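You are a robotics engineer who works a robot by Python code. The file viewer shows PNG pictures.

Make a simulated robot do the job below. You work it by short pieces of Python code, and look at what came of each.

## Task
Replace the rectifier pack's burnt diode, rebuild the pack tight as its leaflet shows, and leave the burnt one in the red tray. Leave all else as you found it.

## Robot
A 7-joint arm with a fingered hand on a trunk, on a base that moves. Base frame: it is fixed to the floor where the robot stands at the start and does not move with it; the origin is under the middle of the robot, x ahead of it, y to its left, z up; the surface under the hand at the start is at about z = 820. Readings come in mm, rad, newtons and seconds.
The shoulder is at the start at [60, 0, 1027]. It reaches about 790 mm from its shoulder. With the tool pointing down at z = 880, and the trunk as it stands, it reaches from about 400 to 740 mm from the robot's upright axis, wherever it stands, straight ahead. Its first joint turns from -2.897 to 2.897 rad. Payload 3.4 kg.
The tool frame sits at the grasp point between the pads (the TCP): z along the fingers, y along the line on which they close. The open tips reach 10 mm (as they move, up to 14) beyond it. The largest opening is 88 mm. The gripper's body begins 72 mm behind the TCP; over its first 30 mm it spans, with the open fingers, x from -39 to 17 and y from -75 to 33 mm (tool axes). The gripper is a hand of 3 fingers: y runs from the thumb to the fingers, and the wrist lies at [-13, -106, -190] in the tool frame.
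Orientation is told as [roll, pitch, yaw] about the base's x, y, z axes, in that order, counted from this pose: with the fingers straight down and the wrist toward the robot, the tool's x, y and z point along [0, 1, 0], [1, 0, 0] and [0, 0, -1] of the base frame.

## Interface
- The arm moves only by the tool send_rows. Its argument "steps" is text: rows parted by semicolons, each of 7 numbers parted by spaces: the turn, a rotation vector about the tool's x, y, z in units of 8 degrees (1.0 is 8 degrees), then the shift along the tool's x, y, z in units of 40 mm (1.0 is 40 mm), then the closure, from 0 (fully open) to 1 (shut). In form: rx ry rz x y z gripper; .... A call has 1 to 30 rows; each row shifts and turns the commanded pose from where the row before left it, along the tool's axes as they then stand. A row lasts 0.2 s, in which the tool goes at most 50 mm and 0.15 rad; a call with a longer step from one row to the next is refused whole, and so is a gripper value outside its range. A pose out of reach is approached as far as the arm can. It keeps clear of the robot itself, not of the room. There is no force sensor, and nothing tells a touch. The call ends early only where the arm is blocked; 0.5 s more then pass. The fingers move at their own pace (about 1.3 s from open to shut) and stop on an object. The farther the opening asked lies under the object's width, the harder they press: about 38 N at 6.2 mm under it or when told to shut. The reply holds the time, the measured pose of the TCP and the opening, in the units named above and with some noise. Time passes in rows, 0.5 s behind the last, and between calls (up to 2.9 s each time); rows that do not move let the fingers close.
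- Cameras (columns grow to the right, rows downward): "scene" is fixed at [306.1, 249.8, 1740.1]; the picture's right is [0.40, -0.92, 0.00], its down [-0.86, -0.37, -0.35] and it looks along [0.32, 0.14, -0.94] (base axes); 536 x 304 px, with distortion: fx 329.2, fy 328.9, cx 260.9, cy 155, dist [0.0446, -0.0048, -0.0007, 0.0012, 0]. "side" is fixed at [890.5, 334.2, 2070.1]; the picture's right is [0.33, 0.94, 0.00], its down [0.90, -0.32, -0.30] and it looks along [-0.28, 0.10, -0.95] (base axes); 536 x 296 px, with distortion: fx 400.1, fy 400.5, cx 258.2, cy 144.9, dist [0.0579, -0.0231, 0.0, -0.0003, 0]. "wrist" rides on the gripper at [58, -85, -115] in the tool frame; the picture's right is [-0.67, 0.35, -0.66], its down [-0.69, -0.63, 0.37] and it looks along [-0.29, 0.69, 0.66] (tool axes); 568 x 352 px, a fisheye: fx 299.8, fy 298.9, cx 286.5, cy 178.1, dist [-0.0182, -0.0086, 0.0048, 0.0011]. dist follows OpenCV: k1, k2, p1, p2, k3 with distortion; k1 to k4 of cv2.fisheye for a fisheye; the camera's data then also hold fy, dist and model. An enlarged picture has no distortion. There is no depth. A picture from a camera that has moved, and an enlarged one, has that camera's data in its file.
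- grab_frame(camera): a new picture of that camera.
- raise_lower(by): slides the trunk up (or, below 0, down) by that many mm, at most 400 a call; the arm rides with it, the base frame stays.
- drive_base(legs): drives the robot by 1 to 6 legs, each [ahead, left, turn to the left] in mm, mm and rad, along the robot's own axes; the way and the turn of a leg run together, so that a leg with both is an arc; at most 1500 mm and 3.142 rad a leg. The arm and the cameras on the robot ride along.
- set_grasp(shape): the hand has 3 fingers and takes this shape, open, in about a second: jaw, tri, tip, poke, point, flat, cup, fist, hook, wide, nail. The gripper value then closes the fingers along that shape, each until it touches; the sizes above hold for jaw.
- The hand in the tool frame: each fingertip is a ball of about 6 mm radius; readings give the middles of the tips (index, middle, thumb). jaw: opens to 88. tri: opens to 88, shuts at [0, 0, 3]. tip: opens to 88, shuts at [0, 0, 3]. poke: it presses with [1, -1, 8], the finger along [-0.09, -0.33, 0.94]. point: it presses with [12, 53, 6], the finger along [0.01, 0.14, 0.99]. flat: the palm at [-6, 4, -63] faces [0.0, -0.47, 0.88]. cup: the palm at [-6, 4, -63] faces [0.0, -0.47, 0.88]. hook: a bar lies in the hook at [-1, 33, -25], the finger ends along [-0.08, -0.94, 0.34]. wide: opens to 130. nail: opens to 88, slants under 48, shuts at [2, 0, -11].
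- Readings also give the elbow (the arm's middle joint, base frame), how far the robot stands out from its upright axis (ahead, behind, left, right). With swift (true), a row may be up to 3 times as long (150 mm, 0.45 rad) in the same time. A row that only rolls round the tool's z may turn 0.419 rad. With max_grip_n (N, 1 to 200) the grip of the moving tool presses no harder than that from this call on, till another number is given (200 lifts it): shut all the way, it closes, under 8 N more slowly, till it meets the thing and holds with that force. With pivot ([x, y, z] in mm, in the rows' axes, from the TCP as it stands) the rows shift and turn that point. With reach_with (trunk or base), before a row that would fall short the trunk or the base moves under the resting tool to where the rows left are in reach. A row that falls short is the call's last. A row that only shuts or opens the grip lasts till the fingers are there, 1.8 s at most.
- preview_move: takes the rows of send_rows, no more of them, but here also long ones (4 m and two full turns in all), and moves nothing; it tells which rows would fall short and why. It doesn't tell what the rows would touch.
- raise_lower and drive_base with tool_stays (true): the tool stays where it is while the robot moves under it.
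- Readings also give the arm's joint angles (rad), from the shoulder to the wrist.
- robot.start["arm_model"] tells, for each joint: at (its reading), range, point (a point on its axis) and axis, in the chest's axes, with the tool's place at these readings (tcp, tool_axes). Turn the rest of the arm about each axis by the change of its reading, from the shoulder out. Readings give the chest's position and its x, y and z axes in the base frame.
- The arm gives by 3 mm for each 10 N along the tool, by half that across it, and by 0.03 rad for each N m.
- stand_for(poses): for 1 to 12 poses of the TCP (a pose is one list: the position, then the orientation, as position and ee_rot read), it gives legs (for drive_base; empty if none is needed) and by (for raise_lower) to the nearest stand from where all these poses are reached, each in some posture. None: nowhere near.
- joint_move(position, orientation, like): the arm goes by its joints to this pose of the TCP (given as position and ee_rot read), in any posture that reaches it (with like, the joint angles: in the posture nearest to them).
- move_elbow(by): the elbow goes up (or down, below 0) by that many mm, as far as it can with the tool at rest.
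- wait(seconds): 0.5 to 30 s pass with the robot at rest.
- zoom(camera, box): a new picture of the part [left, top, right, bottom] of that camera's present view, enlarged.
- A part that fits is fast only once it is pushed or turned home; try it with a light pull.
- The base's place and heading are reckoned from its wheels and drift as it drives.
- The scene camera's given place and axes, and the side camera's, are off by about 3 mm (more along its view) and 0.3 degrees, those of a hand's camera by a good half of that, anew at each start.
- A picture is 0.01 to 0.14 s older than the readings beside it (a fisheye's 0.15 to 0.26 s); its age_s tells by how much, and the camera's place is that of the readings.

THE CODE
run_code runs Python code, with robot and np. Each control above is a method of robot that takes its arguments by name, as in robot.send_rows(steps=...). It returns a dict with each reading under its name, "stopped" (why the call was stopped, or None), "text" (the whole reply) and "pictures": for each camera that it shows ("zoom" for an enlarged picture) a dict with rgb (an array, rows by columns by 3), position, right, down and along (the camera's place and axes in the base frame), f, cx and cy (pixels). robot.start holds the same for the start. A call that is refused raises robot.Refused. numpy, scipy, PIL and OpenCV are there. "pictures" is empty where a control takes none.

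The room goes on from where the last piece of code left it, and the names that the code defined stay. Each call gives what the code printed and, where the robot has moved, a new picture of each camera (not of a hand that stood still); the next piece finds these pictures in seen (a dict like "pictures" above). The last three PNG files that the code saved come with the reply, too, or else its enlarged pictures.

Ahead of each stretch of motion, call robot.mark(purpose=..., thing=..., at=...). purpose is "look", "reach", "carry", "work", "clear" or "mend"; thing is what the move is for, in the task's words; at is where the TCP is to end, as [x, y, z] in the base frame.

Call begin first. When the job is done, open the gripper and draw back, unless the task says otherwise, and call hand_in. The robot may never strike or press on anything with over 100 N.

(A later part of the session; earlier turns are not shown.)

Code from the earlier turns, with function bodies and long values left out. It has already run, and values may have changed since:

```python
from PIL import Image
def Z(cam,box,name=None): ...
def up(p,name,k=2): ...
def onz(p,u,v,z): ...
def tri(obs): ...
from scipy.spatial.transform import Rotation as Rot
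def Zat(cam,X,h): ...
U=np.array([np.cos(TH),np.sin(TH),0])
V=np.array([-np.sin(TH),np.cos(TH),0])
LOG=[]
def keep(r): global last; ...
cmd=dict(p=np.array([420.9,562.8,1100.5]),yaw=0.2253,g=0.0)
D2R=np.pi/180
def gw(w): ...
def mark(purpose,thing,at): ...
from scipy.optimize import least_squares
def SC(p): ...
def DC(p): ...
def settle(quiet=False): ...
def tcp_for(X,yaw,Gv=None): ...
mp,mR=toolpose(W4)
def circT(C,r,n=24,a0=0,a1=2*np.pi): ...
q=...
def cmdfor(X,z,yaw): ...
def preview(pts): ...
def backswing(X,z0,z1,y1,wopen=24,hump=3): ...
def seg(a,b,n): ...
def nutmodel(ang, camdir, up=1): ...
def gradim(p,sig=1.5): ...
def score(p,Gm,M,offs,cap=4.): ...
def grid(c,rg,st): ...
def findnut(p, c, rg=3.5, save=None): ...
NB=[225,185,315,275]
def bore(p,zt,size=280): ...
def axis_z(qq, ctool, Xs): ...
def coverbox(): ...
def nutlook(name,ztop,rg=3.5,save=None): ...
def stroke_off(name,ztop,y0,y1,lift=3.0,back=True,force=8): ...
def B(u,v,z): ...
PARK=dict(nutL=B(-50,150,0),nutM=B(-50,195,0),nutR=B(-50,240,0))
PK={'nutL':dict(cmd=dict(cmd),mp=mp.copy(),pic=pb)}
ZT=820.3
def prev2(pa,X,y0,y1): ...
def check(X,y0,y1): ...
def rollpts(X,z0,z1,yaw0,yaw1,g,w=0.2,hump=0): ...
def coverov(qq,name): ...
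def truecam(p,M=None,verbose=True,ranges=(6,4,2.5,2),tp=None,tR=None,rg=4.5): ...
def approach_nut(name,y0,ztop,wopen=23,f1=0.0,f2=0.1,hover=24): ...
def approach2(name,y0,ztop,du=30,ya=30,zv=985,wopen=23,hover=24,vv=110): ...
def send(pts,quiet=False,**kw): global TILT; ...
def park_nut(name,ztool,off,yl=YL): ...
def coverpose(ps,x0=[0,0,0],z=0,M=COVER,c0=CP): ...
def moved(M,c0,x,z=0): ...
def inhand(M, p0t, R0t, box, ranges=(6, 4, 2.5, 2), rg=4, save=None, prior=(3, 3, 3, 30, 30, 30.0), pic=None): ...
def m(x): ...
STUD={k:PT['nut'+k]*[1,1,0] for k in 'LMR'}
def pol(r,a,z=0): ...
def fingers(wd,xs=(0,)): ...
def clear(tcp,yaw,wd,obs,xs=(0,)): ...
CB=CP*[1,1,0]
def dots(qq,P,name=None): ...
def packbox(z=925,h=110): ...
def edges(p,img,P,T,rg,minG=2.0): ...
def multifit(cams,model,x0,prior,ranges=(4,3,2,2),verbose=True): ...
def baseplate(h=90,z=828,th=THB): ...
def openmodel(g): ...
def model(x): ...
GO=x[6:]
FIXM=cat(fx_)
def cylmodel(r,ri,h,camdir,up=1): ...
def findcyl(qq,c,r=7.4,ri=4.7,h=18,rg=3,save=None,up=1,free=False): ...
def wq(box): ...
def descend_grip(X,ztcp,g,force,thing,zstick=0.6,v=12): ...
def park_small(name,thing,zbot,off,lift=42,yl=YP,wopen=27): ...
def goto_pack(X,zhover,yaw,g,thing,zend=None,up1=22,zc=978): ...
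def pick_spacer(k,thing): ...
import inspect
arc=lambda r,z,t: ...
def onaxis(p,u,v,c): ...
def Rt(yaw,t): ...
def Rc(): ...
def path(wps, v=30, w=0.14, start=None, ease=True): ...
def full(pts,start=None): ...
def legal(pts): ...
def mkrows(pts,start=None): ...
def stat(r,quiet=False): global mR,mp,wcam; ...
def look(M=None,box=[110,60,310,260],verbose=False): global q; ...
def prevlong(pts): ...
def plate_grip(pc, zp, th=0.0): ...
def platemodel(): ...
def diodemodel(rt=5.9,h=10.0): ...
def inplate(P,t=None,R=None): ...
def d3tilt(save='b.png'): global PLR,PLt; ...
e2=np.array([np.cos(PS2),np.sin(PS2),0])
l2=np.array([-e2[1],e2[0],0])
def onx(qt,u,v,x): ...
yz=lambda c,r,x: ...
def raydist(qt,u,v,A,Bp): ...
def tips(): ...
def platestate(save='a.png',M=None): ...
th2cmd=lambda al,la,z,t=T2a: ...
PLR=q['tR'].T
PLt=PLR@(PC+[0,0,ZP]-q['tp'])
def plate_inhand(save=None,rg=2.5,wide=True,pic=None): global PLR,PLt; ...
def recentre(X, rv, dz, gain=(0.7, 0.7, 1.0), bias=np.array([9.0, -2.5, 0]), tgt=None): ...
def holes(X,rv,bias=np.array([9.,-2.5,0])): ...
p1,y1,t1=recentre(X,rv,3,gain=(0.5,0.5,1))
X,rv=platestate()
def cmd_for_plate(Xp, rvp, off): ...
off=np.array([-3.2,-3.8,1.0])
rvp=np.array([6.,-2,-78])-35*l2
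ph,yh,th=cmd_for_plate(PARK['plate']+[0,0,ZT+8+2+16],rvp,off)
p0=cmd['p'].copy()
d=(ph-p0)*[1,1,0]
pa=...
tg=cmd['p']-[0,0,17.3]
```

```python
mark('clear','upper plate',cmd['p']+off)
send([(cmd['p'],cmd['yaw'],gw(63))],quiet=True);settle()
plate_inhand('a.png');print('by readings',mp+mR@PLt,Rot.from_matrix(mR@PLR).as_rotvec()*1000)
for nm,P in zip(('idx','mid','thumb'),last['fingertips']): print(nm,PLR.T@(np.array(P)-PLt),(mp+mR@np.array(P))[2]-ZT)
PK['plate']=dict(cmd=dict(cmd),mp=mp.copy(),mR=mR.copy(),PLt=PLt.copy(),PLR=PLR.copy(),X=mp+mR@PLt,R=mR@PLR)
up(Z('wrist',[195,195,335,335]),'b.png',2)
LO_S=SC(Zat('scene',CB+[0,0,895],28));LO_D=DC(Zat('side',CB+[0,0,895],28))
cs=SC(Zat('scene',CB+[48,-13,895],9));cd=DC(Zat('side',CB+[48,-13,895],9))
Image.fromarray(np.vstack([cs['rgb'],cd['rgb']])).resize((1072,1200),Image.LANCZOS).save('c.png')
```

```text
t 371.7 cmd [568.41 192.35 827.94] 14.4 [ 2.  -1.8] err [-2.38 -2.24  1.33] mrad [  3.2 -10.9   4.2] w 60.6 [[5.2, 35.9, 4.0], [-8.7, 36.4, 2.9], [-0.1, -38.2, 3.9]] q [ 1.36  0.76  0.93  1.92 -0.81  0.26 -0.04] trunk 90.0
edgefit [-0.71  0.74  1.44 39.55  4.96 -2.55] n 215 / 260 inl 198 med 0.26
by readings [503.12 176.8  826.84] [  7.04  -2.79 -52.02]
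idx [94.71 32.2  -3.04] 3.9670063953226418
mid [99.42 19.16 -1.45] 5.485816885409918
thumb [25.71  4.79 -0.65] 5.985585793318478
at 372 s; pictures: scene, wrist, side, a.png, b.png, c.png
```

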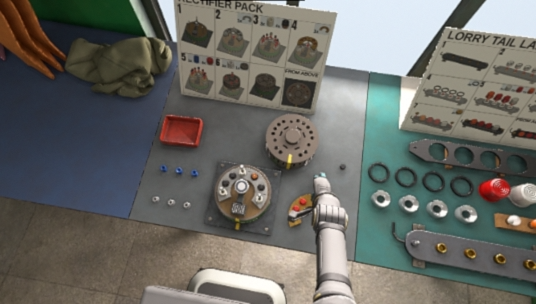

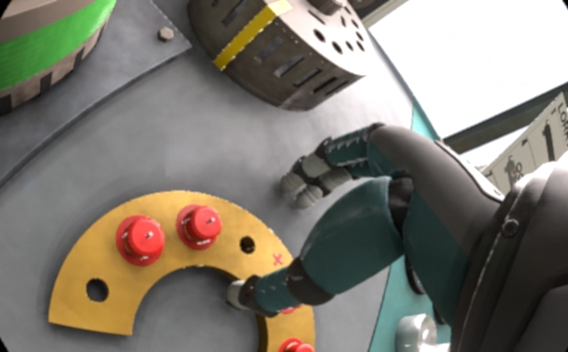

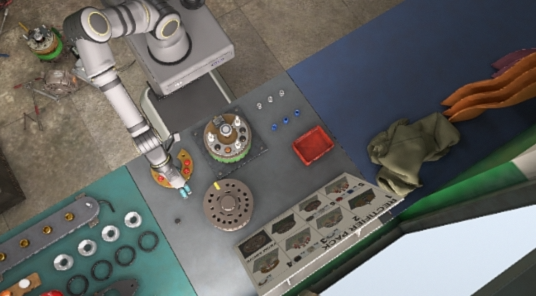

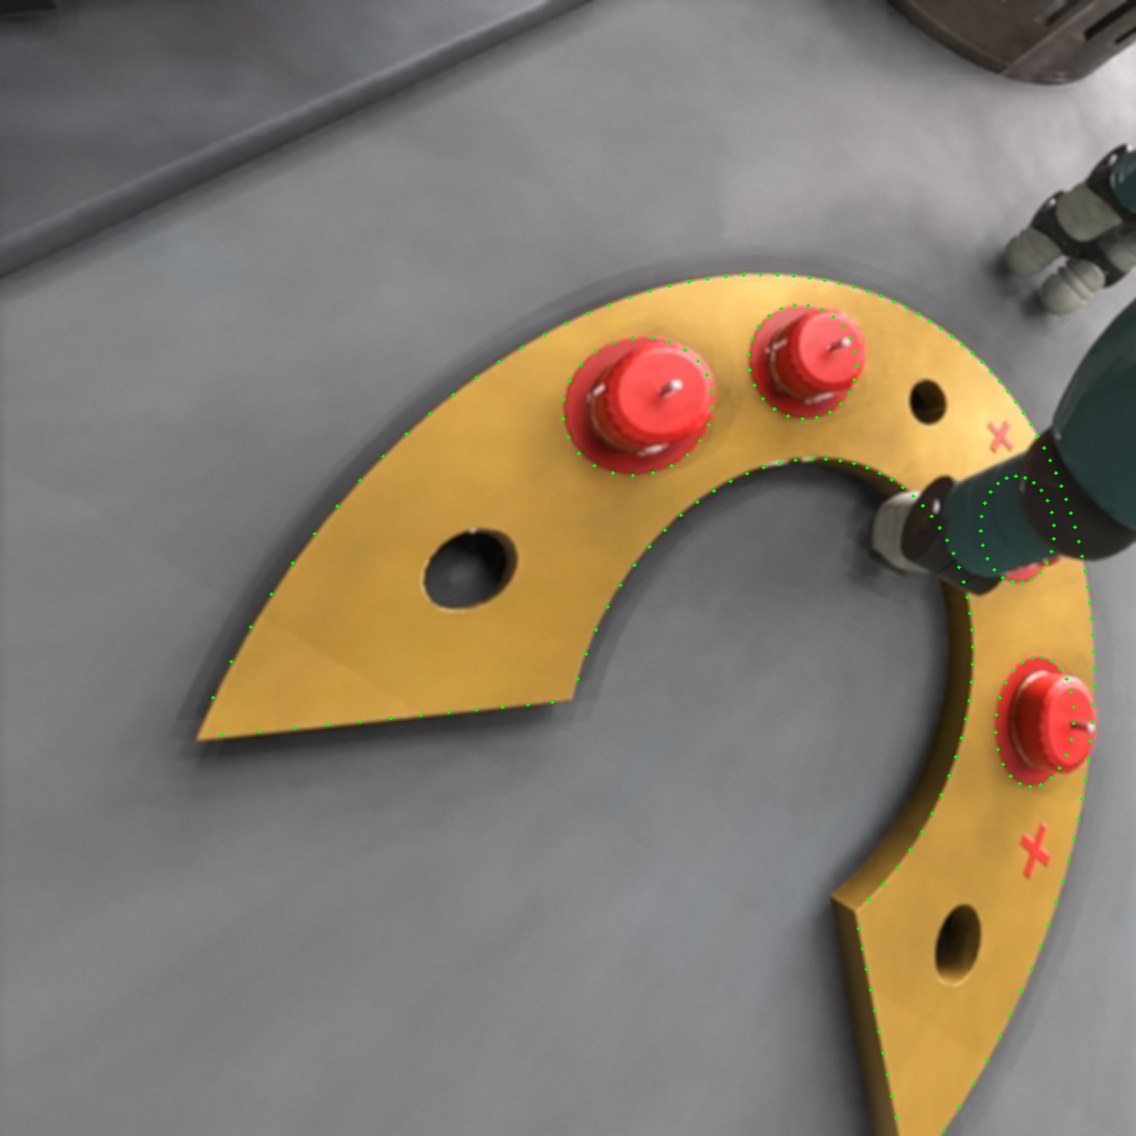

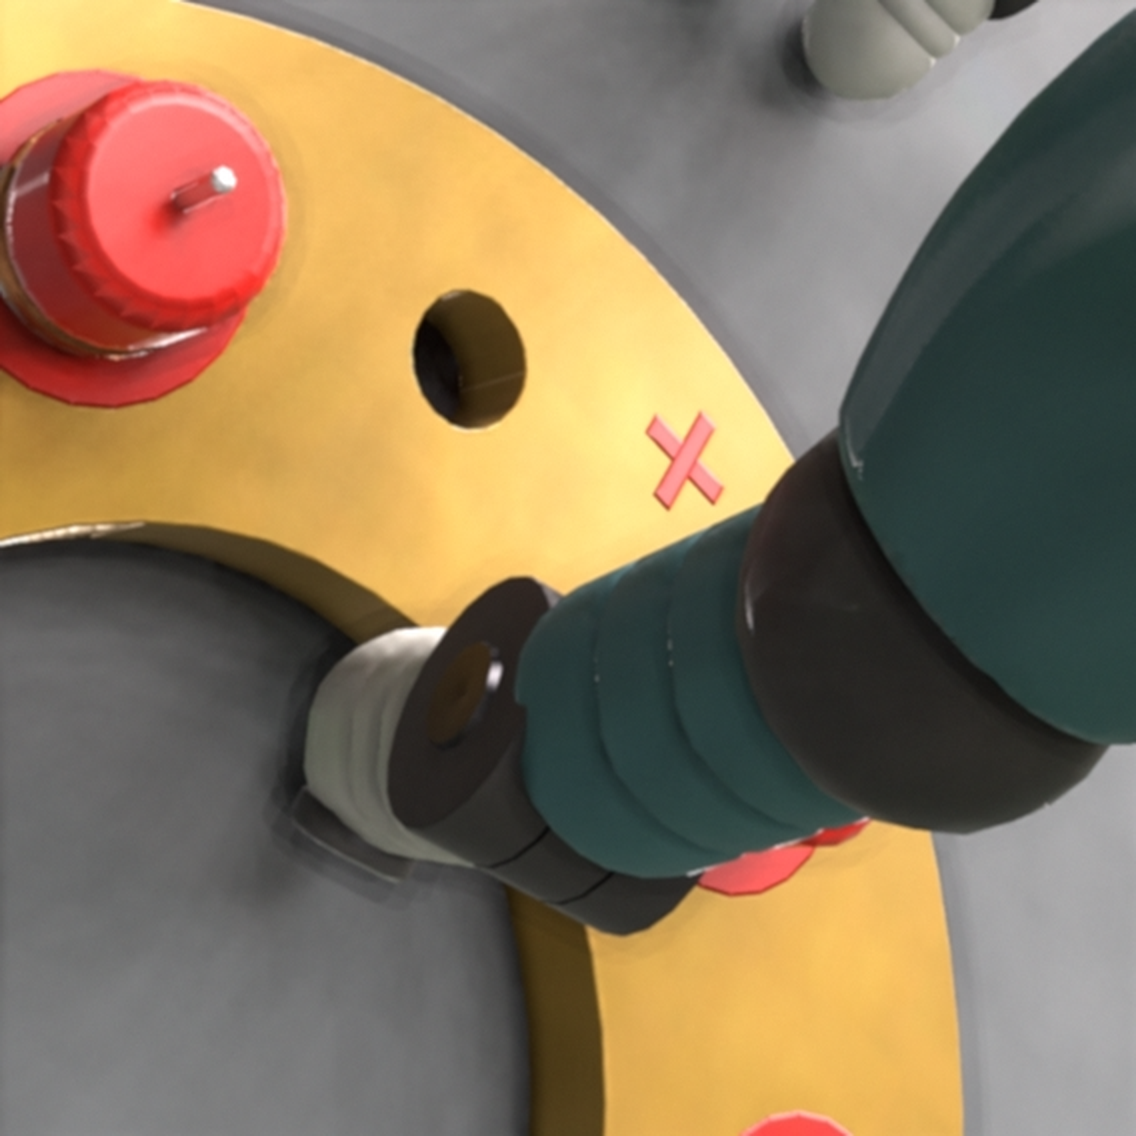

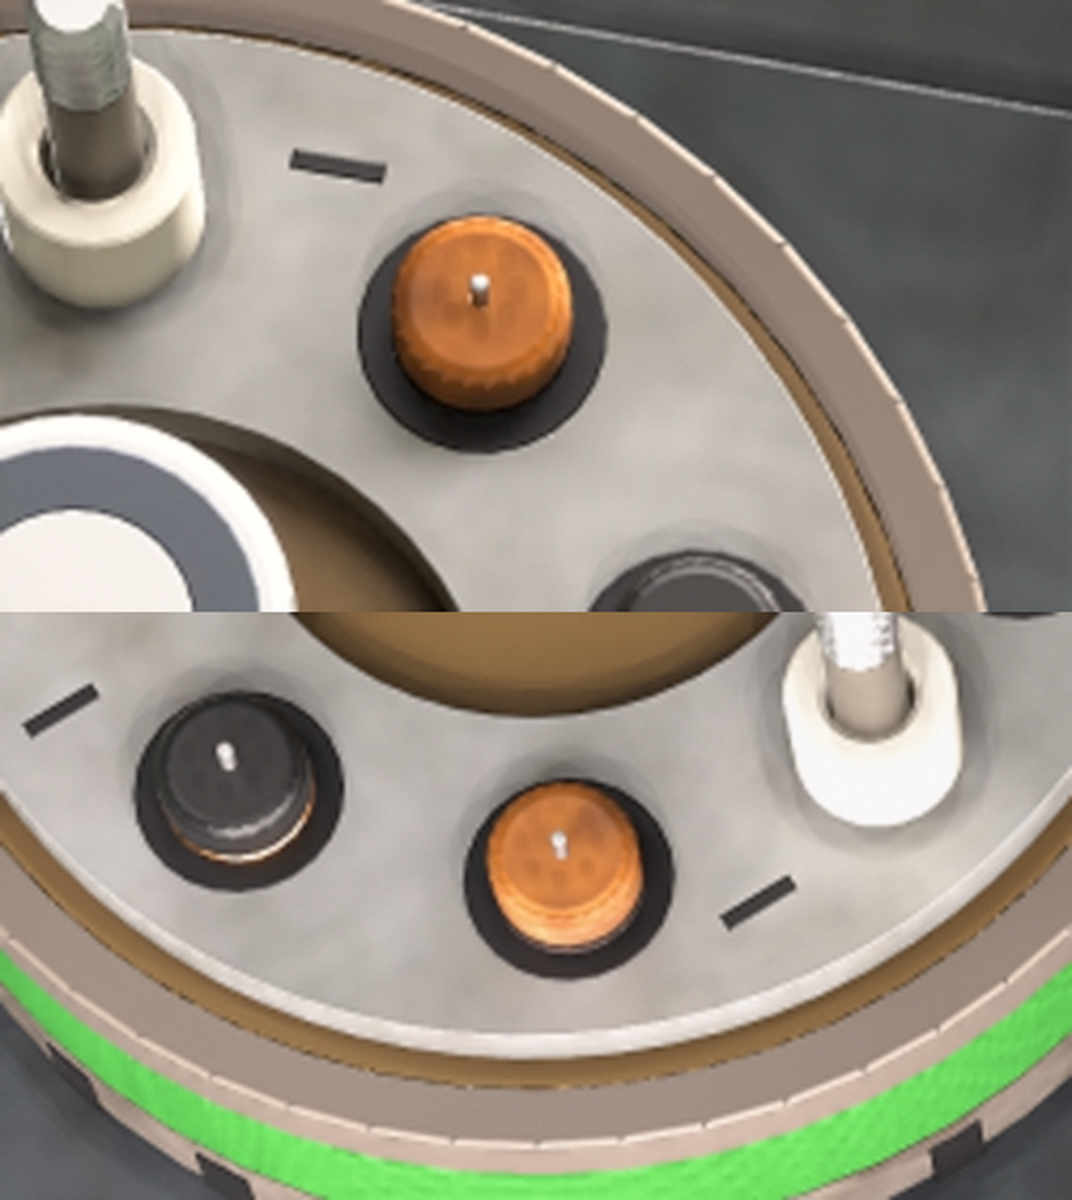

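```python
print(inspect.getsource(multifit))
def lowmodel(g):
    c=CB+[g[0],g[1],0];z=g[2];a=g[3:7]
    parts=[circT(c+[0,0,z],g[7],90,-110*D2R,136*D2R),circT(c+[0,0,z],g[8],50,-110*D2R,136*D2R)]+[circT(c+[50*np.cos(t*D2R),50*np.sin(t*D2R),z+0.1],g[9],24) for t in a]
    return np.vstack([p[0] for p in parts]),np.vstack([p[1] for p in parts])
g0=np.array([0,0,890.5,*GO[14:18],65.9,32.8,10.35])
GL=multifit([LO_S,LO_D],lowmodel,g0);print(GL)
GL=GL[0] if isinstance(GL,tuple) else GL
LOWM=lowmodel(GL)
Image.fromarray(np.vstack([dots(LO_S,LOWM[0]),dots(LO_D,LOWM[0])])).save('a.png')
for L in LOG:
    if L.get('shape')=='tip' and 'cmd' in L and abs(L['width']-24)<4: ex=L
print(ex['width'],ex['fingertips'])
sp=np.array([675.5,147.1,828]);ss=SC(Zat('scene',sp,7));sd=DC(Zat('side',sp,7))
Image.fromarray(np.vstack([ss['rgb'],sd['rgb']])).resize((1072,1200),Image.LANCZOS).save('b.png')
tr=np.array([588,626,835]);ts=SC(Zat('scene',tr,26));td=DC(Zat('side',tr,26))
Image.fromarray(np.vstack([ts['rgb'],td['rgb']])).resize((1072,1200),Image.LANCZOS).save('c.png')
```

```text
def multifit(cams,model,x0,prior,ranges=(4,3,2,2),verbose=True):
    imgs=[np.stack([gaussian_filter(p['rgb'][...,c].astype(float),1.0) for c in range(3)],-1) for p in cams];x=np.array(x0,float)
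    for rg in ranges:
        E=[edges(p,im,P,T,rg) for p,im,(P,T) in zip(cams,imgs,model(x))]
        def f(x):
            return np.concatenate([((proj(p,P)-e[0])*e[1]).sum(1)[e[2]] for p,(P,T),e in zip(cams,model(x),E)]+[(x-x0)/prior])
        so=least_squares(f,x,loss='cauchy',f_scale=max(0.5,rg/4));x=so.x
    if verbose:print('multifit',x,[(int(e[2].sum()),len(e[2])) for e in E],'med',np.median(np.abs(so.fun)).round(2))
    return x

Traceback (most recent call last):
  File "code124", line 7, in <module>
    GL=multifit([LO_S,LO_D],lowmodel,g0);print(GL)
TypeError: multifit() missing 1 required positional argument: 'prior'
at 372 s; pictures: none, as the robot has not moved
```

```python
GL=multifit([LO_S,LO_D],lambda g:[lowmodel(g)]*2,g0,np.array([2,2,2,2,2,2,2,1,1,1.]))
LOWM=lowmodel(GL)
Image.fromarray(np.vstack([dots(LO_S,LOWM[0]),dots(LO_D,LOWM[0])])).save('a.png')
for L in LOG:
    if L.get('shape')=='tip' and 'cmd' in L and abs(L['width']-24)<4: ex=L
print(ex['width'],ex['fingertips'])
sp=np.array([675.5,147.1,828]);ss=SC(Zat('scene',sp,7));sd=DC(Zat('side',sp,7))
Image.fromarray(np.vstack([ss['rgb'],sd['rgb']])).resize((1072,1200),Image.LANCZOS).save('b.png')
tr=np.array([588,626,835]);ts=SC(Zat('scene',tr,26));td=DC(Zat('side',tr,26))
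Image.fromarray(np.vstack([ts['rgb'],td['rgb']])).resize((1072,1200),Image.LANCZOS).save('c.png');print(ss['rgb'].shape,sd['rgb'].shape)
```

```text
multifit [ -0.31   0.09 890.04  88.12  56.04 -15.01 -54.99  65.95  32.85  10.32] [(233, 236), (204, 236)] med 0.22
26.3 [[0.4, 20.5, 4.5], [-7.3, -2.7, -39.8], [0.0, -19.6, 2.5]]
(306, 536, 3) (294, 536, 3)
at 372 s; pictures: a.png, b.png, c.png
```

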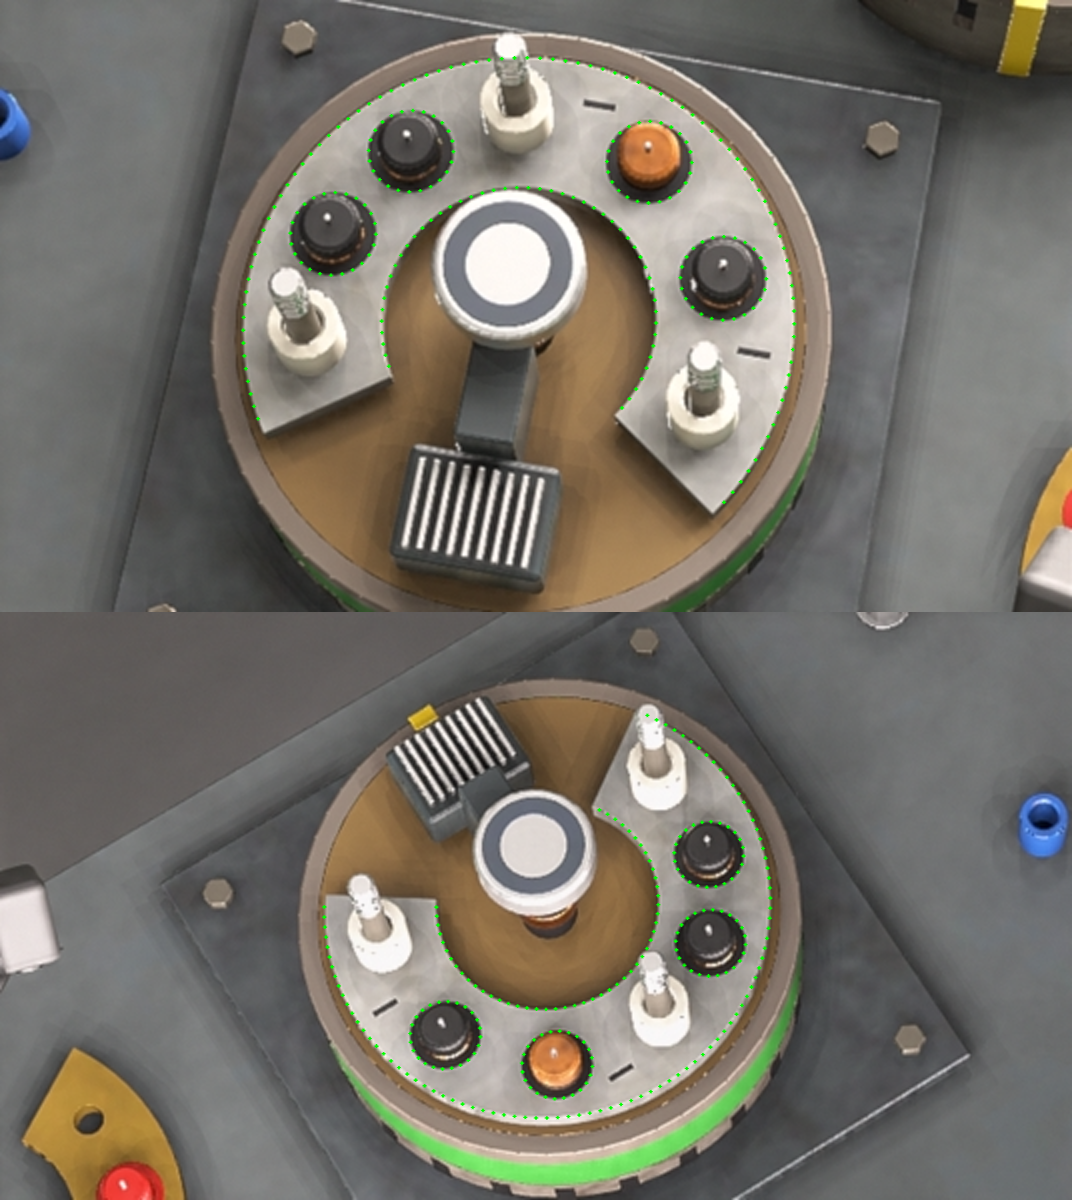

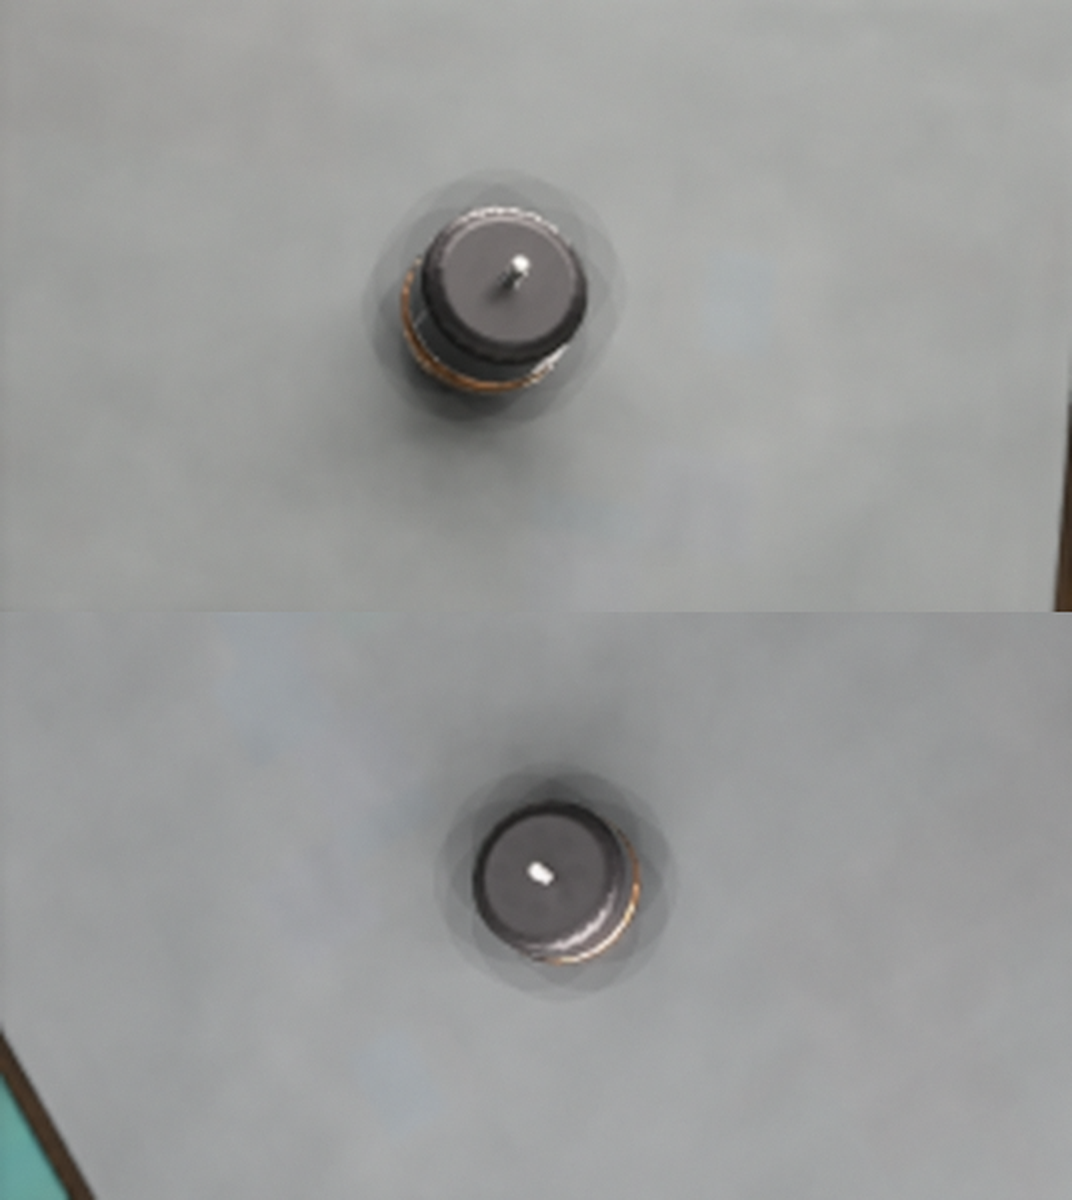

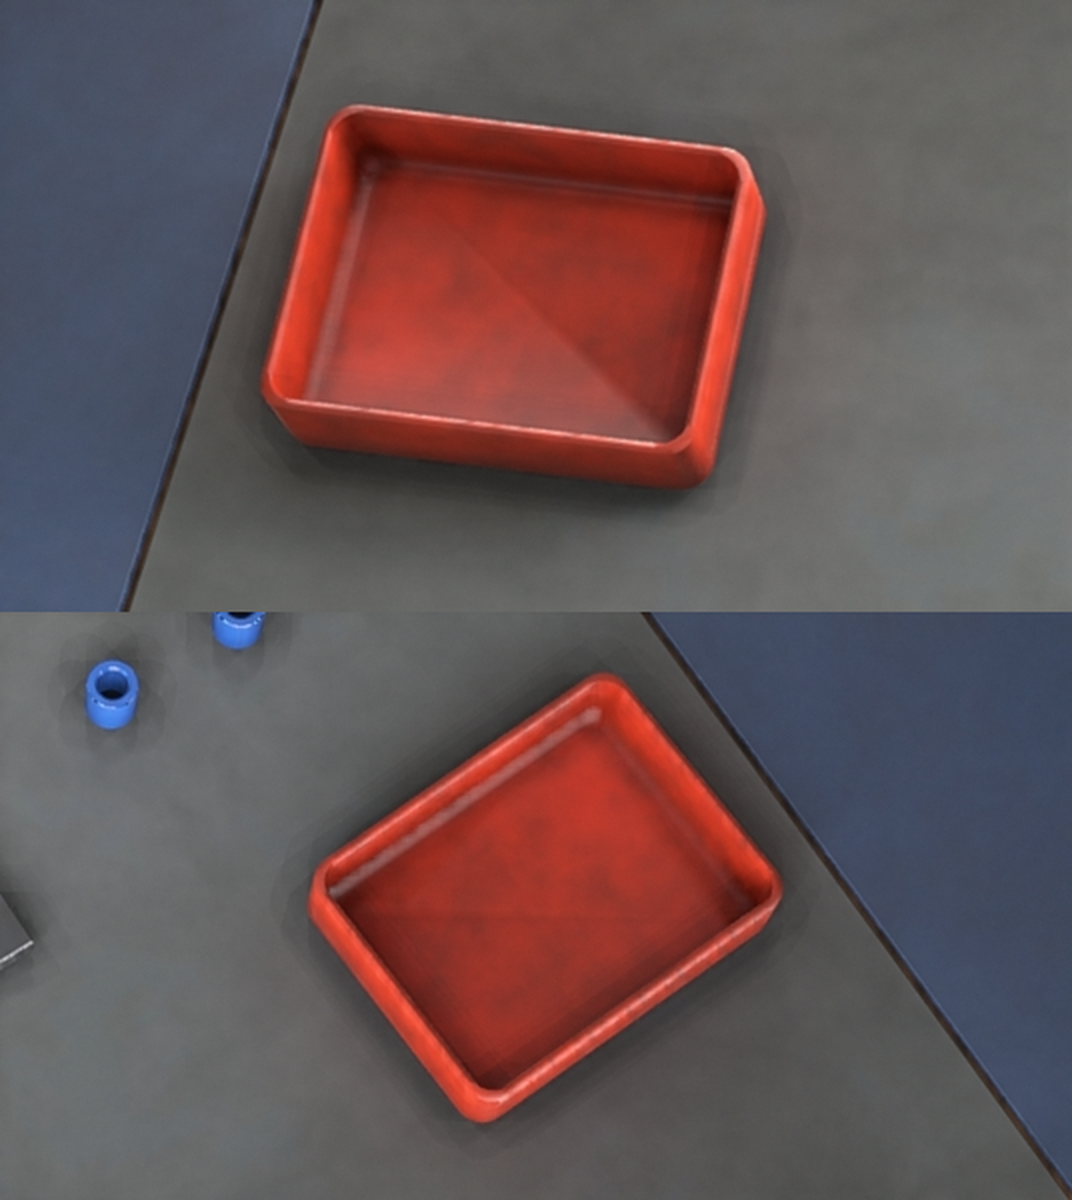

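```python
X,res=tri([(ss,520/2,264/2),(sd,538/2,(872-612)/2)]);print('spare pin top',X,res,X[2]-ZT);SPARE=X*[1,1,0]
X,res=tri([(ss,507/2,281/2),(sd,547/2,(877-612)/2)]);print('spare top',X,res,X[2]-ZT)
X,res=tri([(cs,480/2,287/2),(cd,559/2,(839-612)/2)]);print('burnt pin top',X,res,X[2]-GL[2])
ZL=GL[2];LC=CB+[GL[0],GL[1],0];HOLE=LC+50*np.array([np.cos(GL[5]*D2R),np.sin(GL[5]*D2R),0]);print('hole',HOLE)
rim=[tri([(ts,a/2,b/2),(td,c_/2,(d_-612)/2)]) for a,b,c_,d_ in ((341,112,778,886),(742,158,487,1098),(688,443,319,872),(270,392,603,677))]
for X,res in rim:print(X,res,((X-CB)@U).round(1),((X-CB)@V).round(1))
print('floor',tri([(ts,372/2,168/2),(td,760/2,(905-612)/2)]),tri([(ts,311/2,420/2),(td,597/2,(713-612)/2)]))
obsL=[('bearing',CB,17.5,942)]+[('stud'+k,STUD[k],3.9,947.2) for k in 'LMR']+[('white'+k,STUD[k],9.5,908.5) for k in 'LMR']
for i in (0,1,3):
    dd=LC+50*np.array([np.cos(GL[3+i]*D2R),np.sin(GL[3+i]*D2R),0]);obsL+=[('d%d'%(i+1),dd,7.5,ZL+10),('pin%d'%(i+1),dd,1,ZL+14.5)]
for yw in range(15,60,5): print(yw,clear(HOLE+[0,0,ZL+10.0],yw*D2R,25,obsL))
```

```text
spare pin top [675.45 147.07 838.78] [0.11 0.11] 18.476024606397345
spare top [675.39 147.08 834.04] [0.08 0.08] 13.742051163693986
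burnt pin top [531.12 360.74 903.1 ] [0.21 0.21] 13.061251630049014
hole [531.3  360.71   0.  ]
[613.23 683.88 848.76] [0.14 0.14] 196.9 272.8
[642.55 584.52 847.25] [0.28 0.28] 202.9 169.4
[566.52 562.18 849.71] [1.31 1.31] 123.8 164.8
[538.44 661.62 849.09] [0.58 0.58] 119.0 268.1
floor (array([611.17, 683.3 , 821.65]), array([1.44, 1.44])) (array([541.76, 661.02, 824.88]), array([0.73, 0.73]))
15 (np.float64(-2.1), 'bearing')
20 (np.float64(0.9), 'bearing')
25 (np.float64(4.0), 'bearing')
30 (np.float64(3.1), 'd4')
35 (np.float64(1.7), 'd4')
40 (np.float64(0.5), 'd4')
45 (np.float64(-0.4), 'd4')
50 (np.float64(-1.0), 'd4')
55 (np.float64(-1.2), 'd4')
at 372 s; pictures: none, as the robot has not moved
```

```python
T_=np.array([L['fingertips'] for L in LOG if L.get('shape')=='tip' and 9<L['width']<28]);print('tip z',T_[:,0,2].mean(),T_[:,2,2].mean(),'x',T_[:,0,0].mean(),T_[:,2,0].mean(),'y',(T_[:,0,1]+T_[:,2,1]).mean()/2)
YD=29*D2R;OFF=np.array([-3.3,-3.7,0.8]);Z0=np.zeros(2)
LOW=(np.vstack([FIXM[0],LOWM[0]]),np.vstack([FIXM[1],LOWM[1]]))
p0=cmd['p'].copy()
mark('clear','upper plate',p0+OFF+[0,0,45])
send(path([(p0+[0,0,10]-0.5*e2,None,None,8),(p0+[0,0,48],None,None,20,Z0)]),quiet=True)
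keep(robot.set_grasp(shape='tip'));cmd['g']=0.0
hov=tcp_for(HOLE+[0,0,ZL+26],YD)-OFF;p0=cmd['p'].copy();d=(hov-p0)*[1,1,0]
pa=path([(p0*[1,1,0]+0.2*d+[0,0,945],None,gw(40)),(p0*[1,1,0]+0.6*d+[0,0,975],YD,gw(24)),(hov*[1,1,0]-0.05*d+[0,0,970],None,None,25),(hov*[1,1,0]+[0,0,958],None,None,14),(hov,None,None,12)],v=32)
print(len(pa),preview(pa))
mark('reach','burnt diode',HOLE+[0,0,ZL+10])
send(pa,quiet=True);settle()
look(M=LOW,box=packbox(z=905),verbose=True);dots(q,LOW[0],'a.png');up(wq(NB),'b.png',2)
```

```text
tip z 3.1090909090909085 2.2518181818181815 x 0.31363636363636366 0.23181818181818184 y -0.6290909090909091
13 every row is in reach
t 378.1 cmd [534.43 364.09 915.24] 29.0 [0. 0.] err [-3.21 -3.36  0.36] mrad [ 2.1 -0.1 -3.7] w 26.9 [[1.3, 18.5, 2.5], [-7.1, -2.7, -39.8], [0.0, -17.3, 1.9]] q [ 1.4   0.51  1.35  2.11 -0.6   0.35 -0.01] trunk 90.0
edgefit [ 0.24 -0.27 -0.9   3.97 -3.2  -3.09] n 298 / 436 inl 267 med 0.25
true-cmd [-3.85 -3.84  1.26] mrad [-1.9  3.1 -0.6] n 267
at 378 s; pictures: scene, wrist, side, a.png, b.png
```

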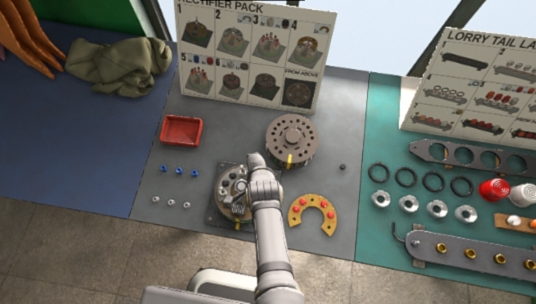

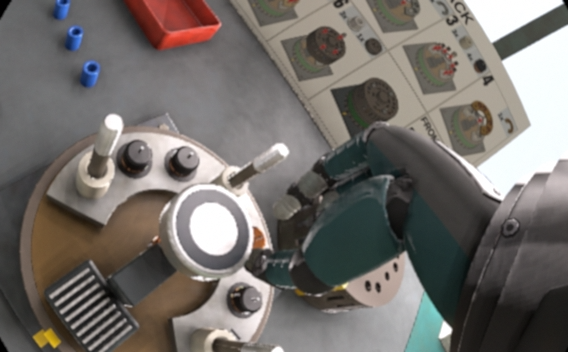

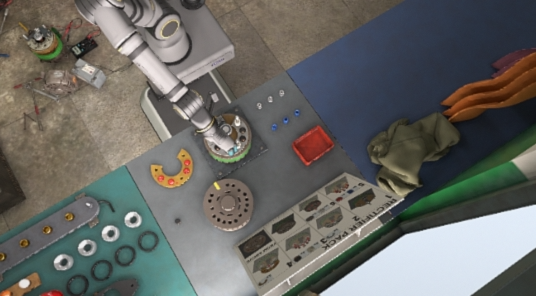

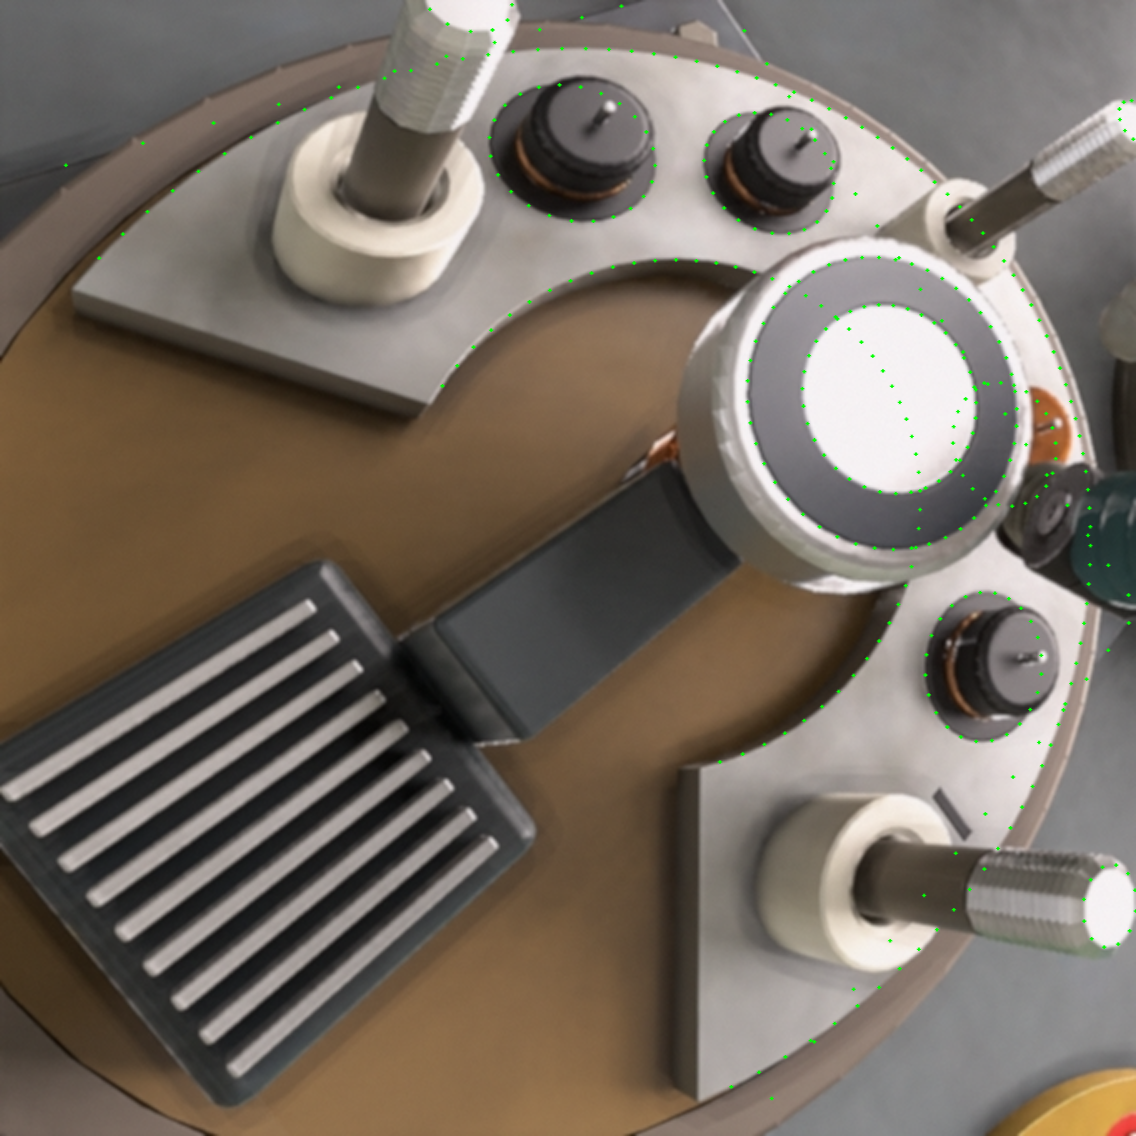

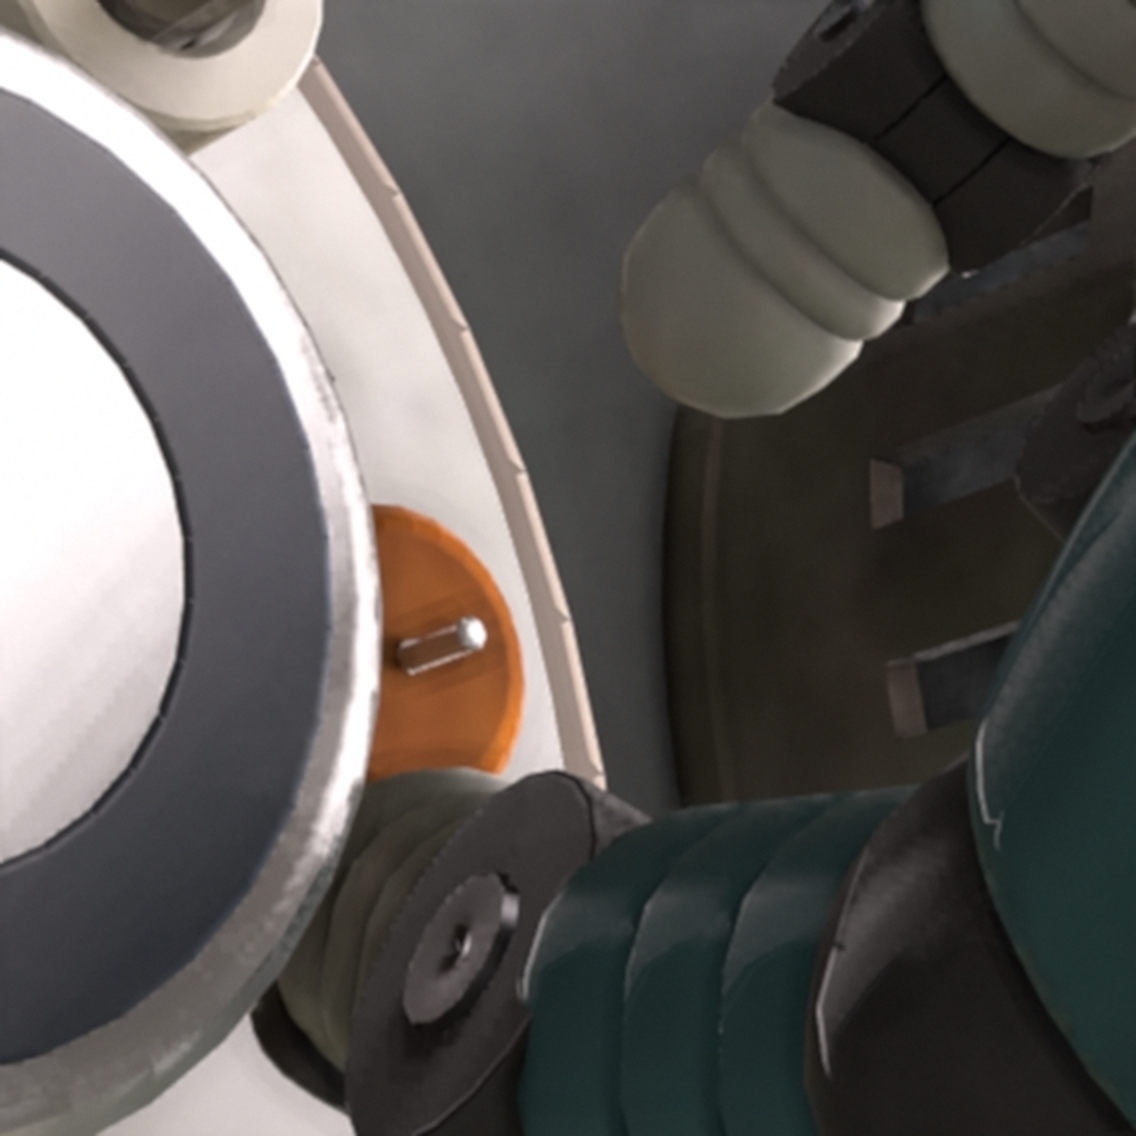

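```python
pg=wq(NB);print('pin top',onaxis(pg,471/2,633/2,HOLE),'pin foot',onaxis(pg,410/2,656/2,HOLE), onz(pg,471/2,633/2,ZL+13.8)-HOLE)
off=q['tp']-cmd['p']
tg=tcp_for(HOLE+[0,0,ZL+9.9],YD)-off
mark('reach','burnt diode',tg+off)
send(path([(tg+[0,0,8],None,None,6),(tg,None,None,4)])+[(tg,YD,cmd['g']),(tg,YD,gw(11))],quiet=True,max_grip_n=5);settle()
look(M=LOW,box=packbox(z=905),verbose=True);dots(q,LOW[0],'a.png');up(wq(NB),'b.png',2)
for P in np.array(last['fingertips'])[[0,2]]: print(q['tp']+q['tR']@P-HOLE-[0,0,ZL])
```

```text
pin top (np.float64(904.5904680720515), np.float64(0.035210150403162596)) pin foot (np.float64(899.9207848654407), np.float64(0.021730210216379938)) [  0.61  -0.09 903.84]
t 380.8 cmd [534.97 364.22 898.68] 29.0 [0. 0.] err [-3.1  -3.07  1.64] mrad [ 0.7 -1.2 -1. ] w 19.9 [[1.4, 11.5, 1.6], [-7.2, -2.8, -45.8], [-0.2, -12.0, 2.1]] q [ 1.32  0.52  1.25  2.12 -0.62  0.3   0.01] trunk 90.0
edgefit [-0.23  0.27  0.57  4.76 -4.21  3.93] n 231 / 436 inl 218 med 0.26
true-cmd [-3.27 -4.1   1.08] mrad [-4.1  3.  -4.9] n 218
[9.82 6.17 8.07]
[-10.02  -6.53   7.68]
at 381 s; pictures: scene, wrist, side, a.png, b.png
```

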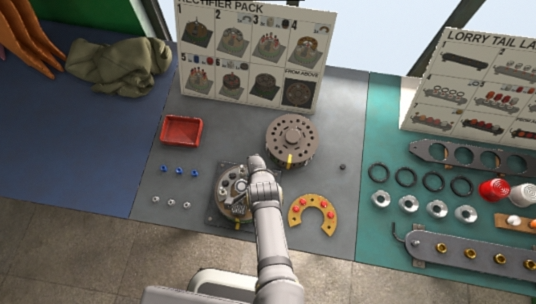

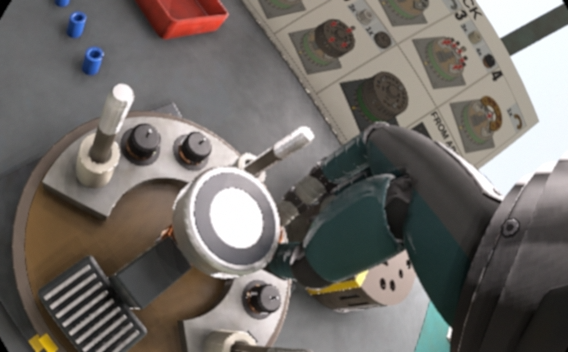

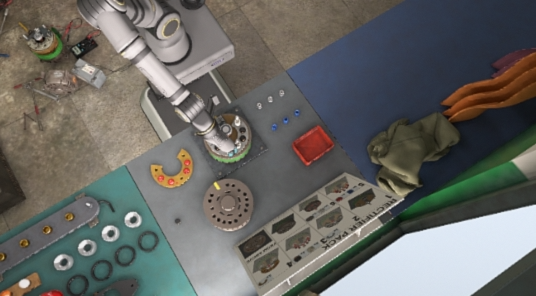

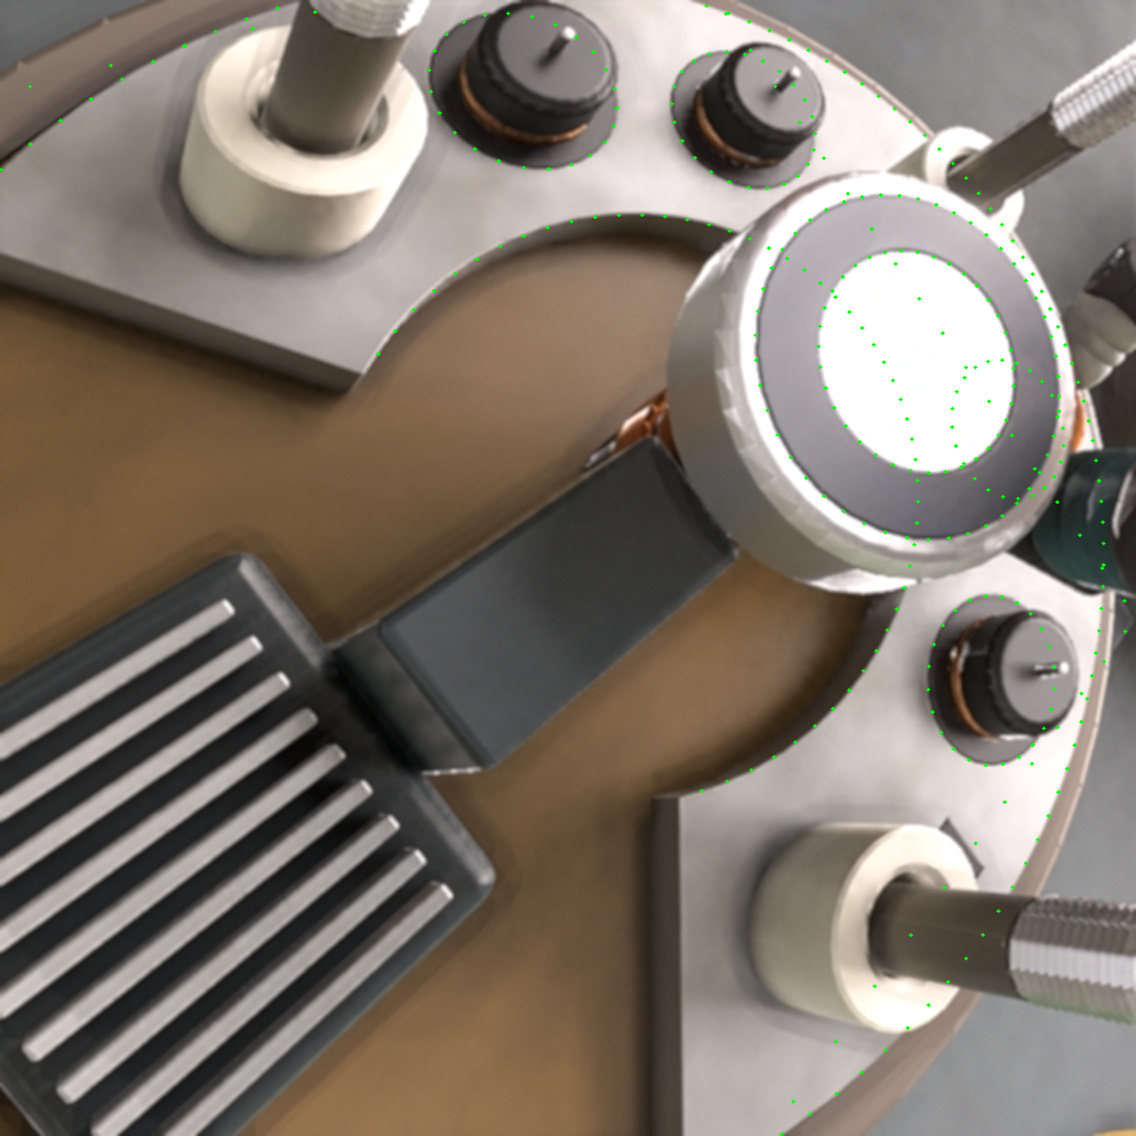

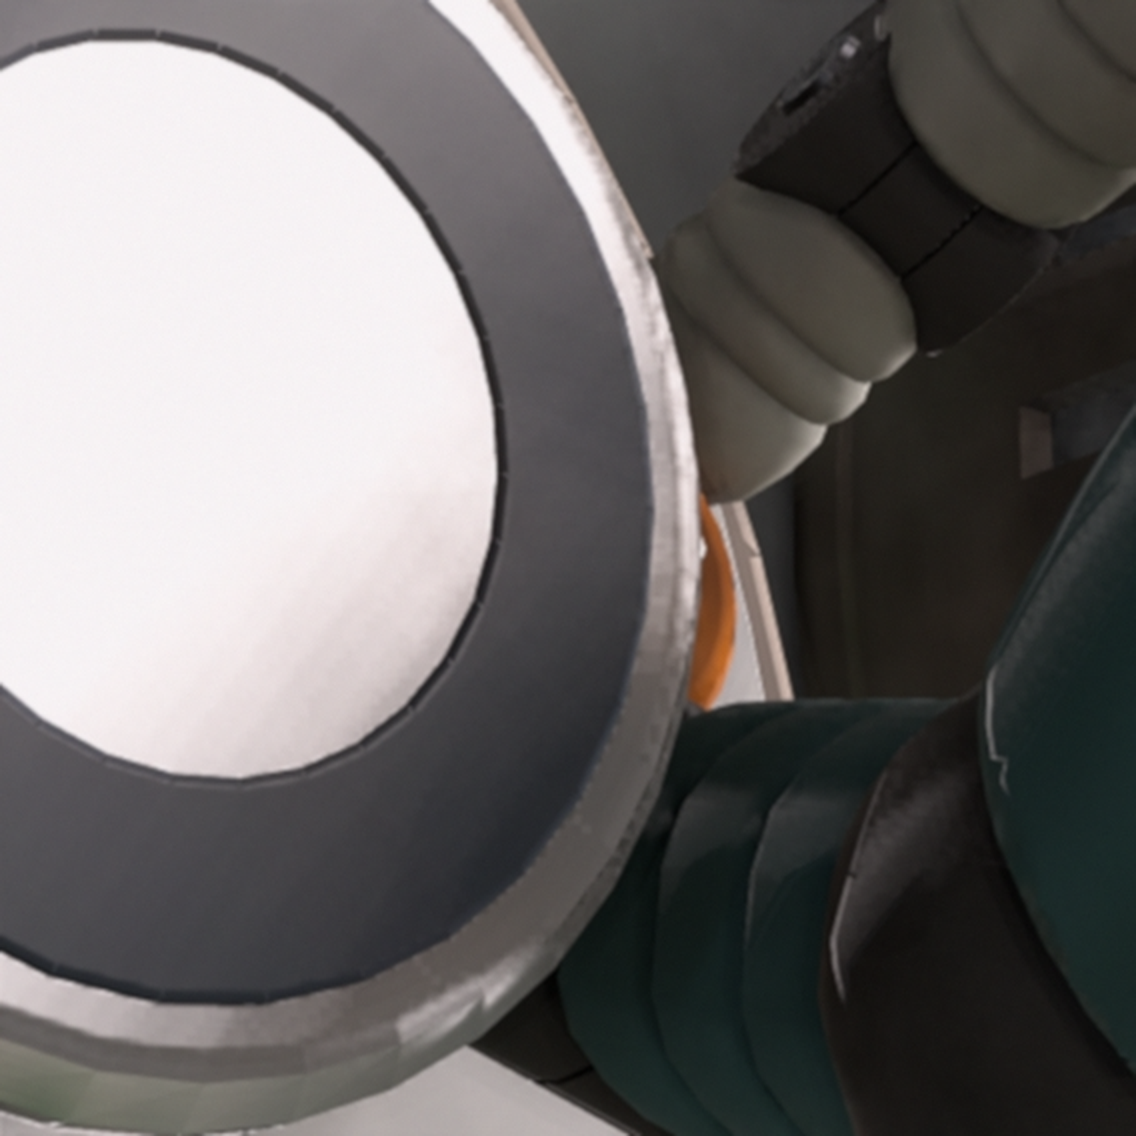

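```python
p0=cmd['p'].copy();TRAY=B(161,219,0)
mark('carry','burnt diode',TRAY+[0,0,ZT+16])
send(path([(p0+[0,0,7],None,None,2),(p0+[0,0,34],None,None,8)]),quiet=True);settle()
look(M=LOW,box=packbox(z=905),verbose=True);dots(q,LOW[0],'a.png');pg=wq(NB);up(pg,'b.png',2)
```

```text
t 383.4 cmd [534.97 364.22 932.68] 29.0 [0. 0.] err [-3.67 -3.82  0.29] mrad [ 0.8 -0.7 -1.7] w 9.4 [[0.1, 11.5, 4.1], [-7.4, -2.5, -39.7], [-0.5, -11.9, 2.8]] q [ 1.46  0.52  1.44  2.09 -0.61  0.42  0.  ] trunk 90.0
edgefit [ 0.58  0.57 -1.27  5.39 -9.13 10.47] n 322 / 436 inl 284 med 0.28
true-cmd [-4.64 -4.08  1.57] mrad [ -4.6   8.4 -12.2] n 284
at 383 s; pictures: scene, wrist, side, a.png, b.png
```

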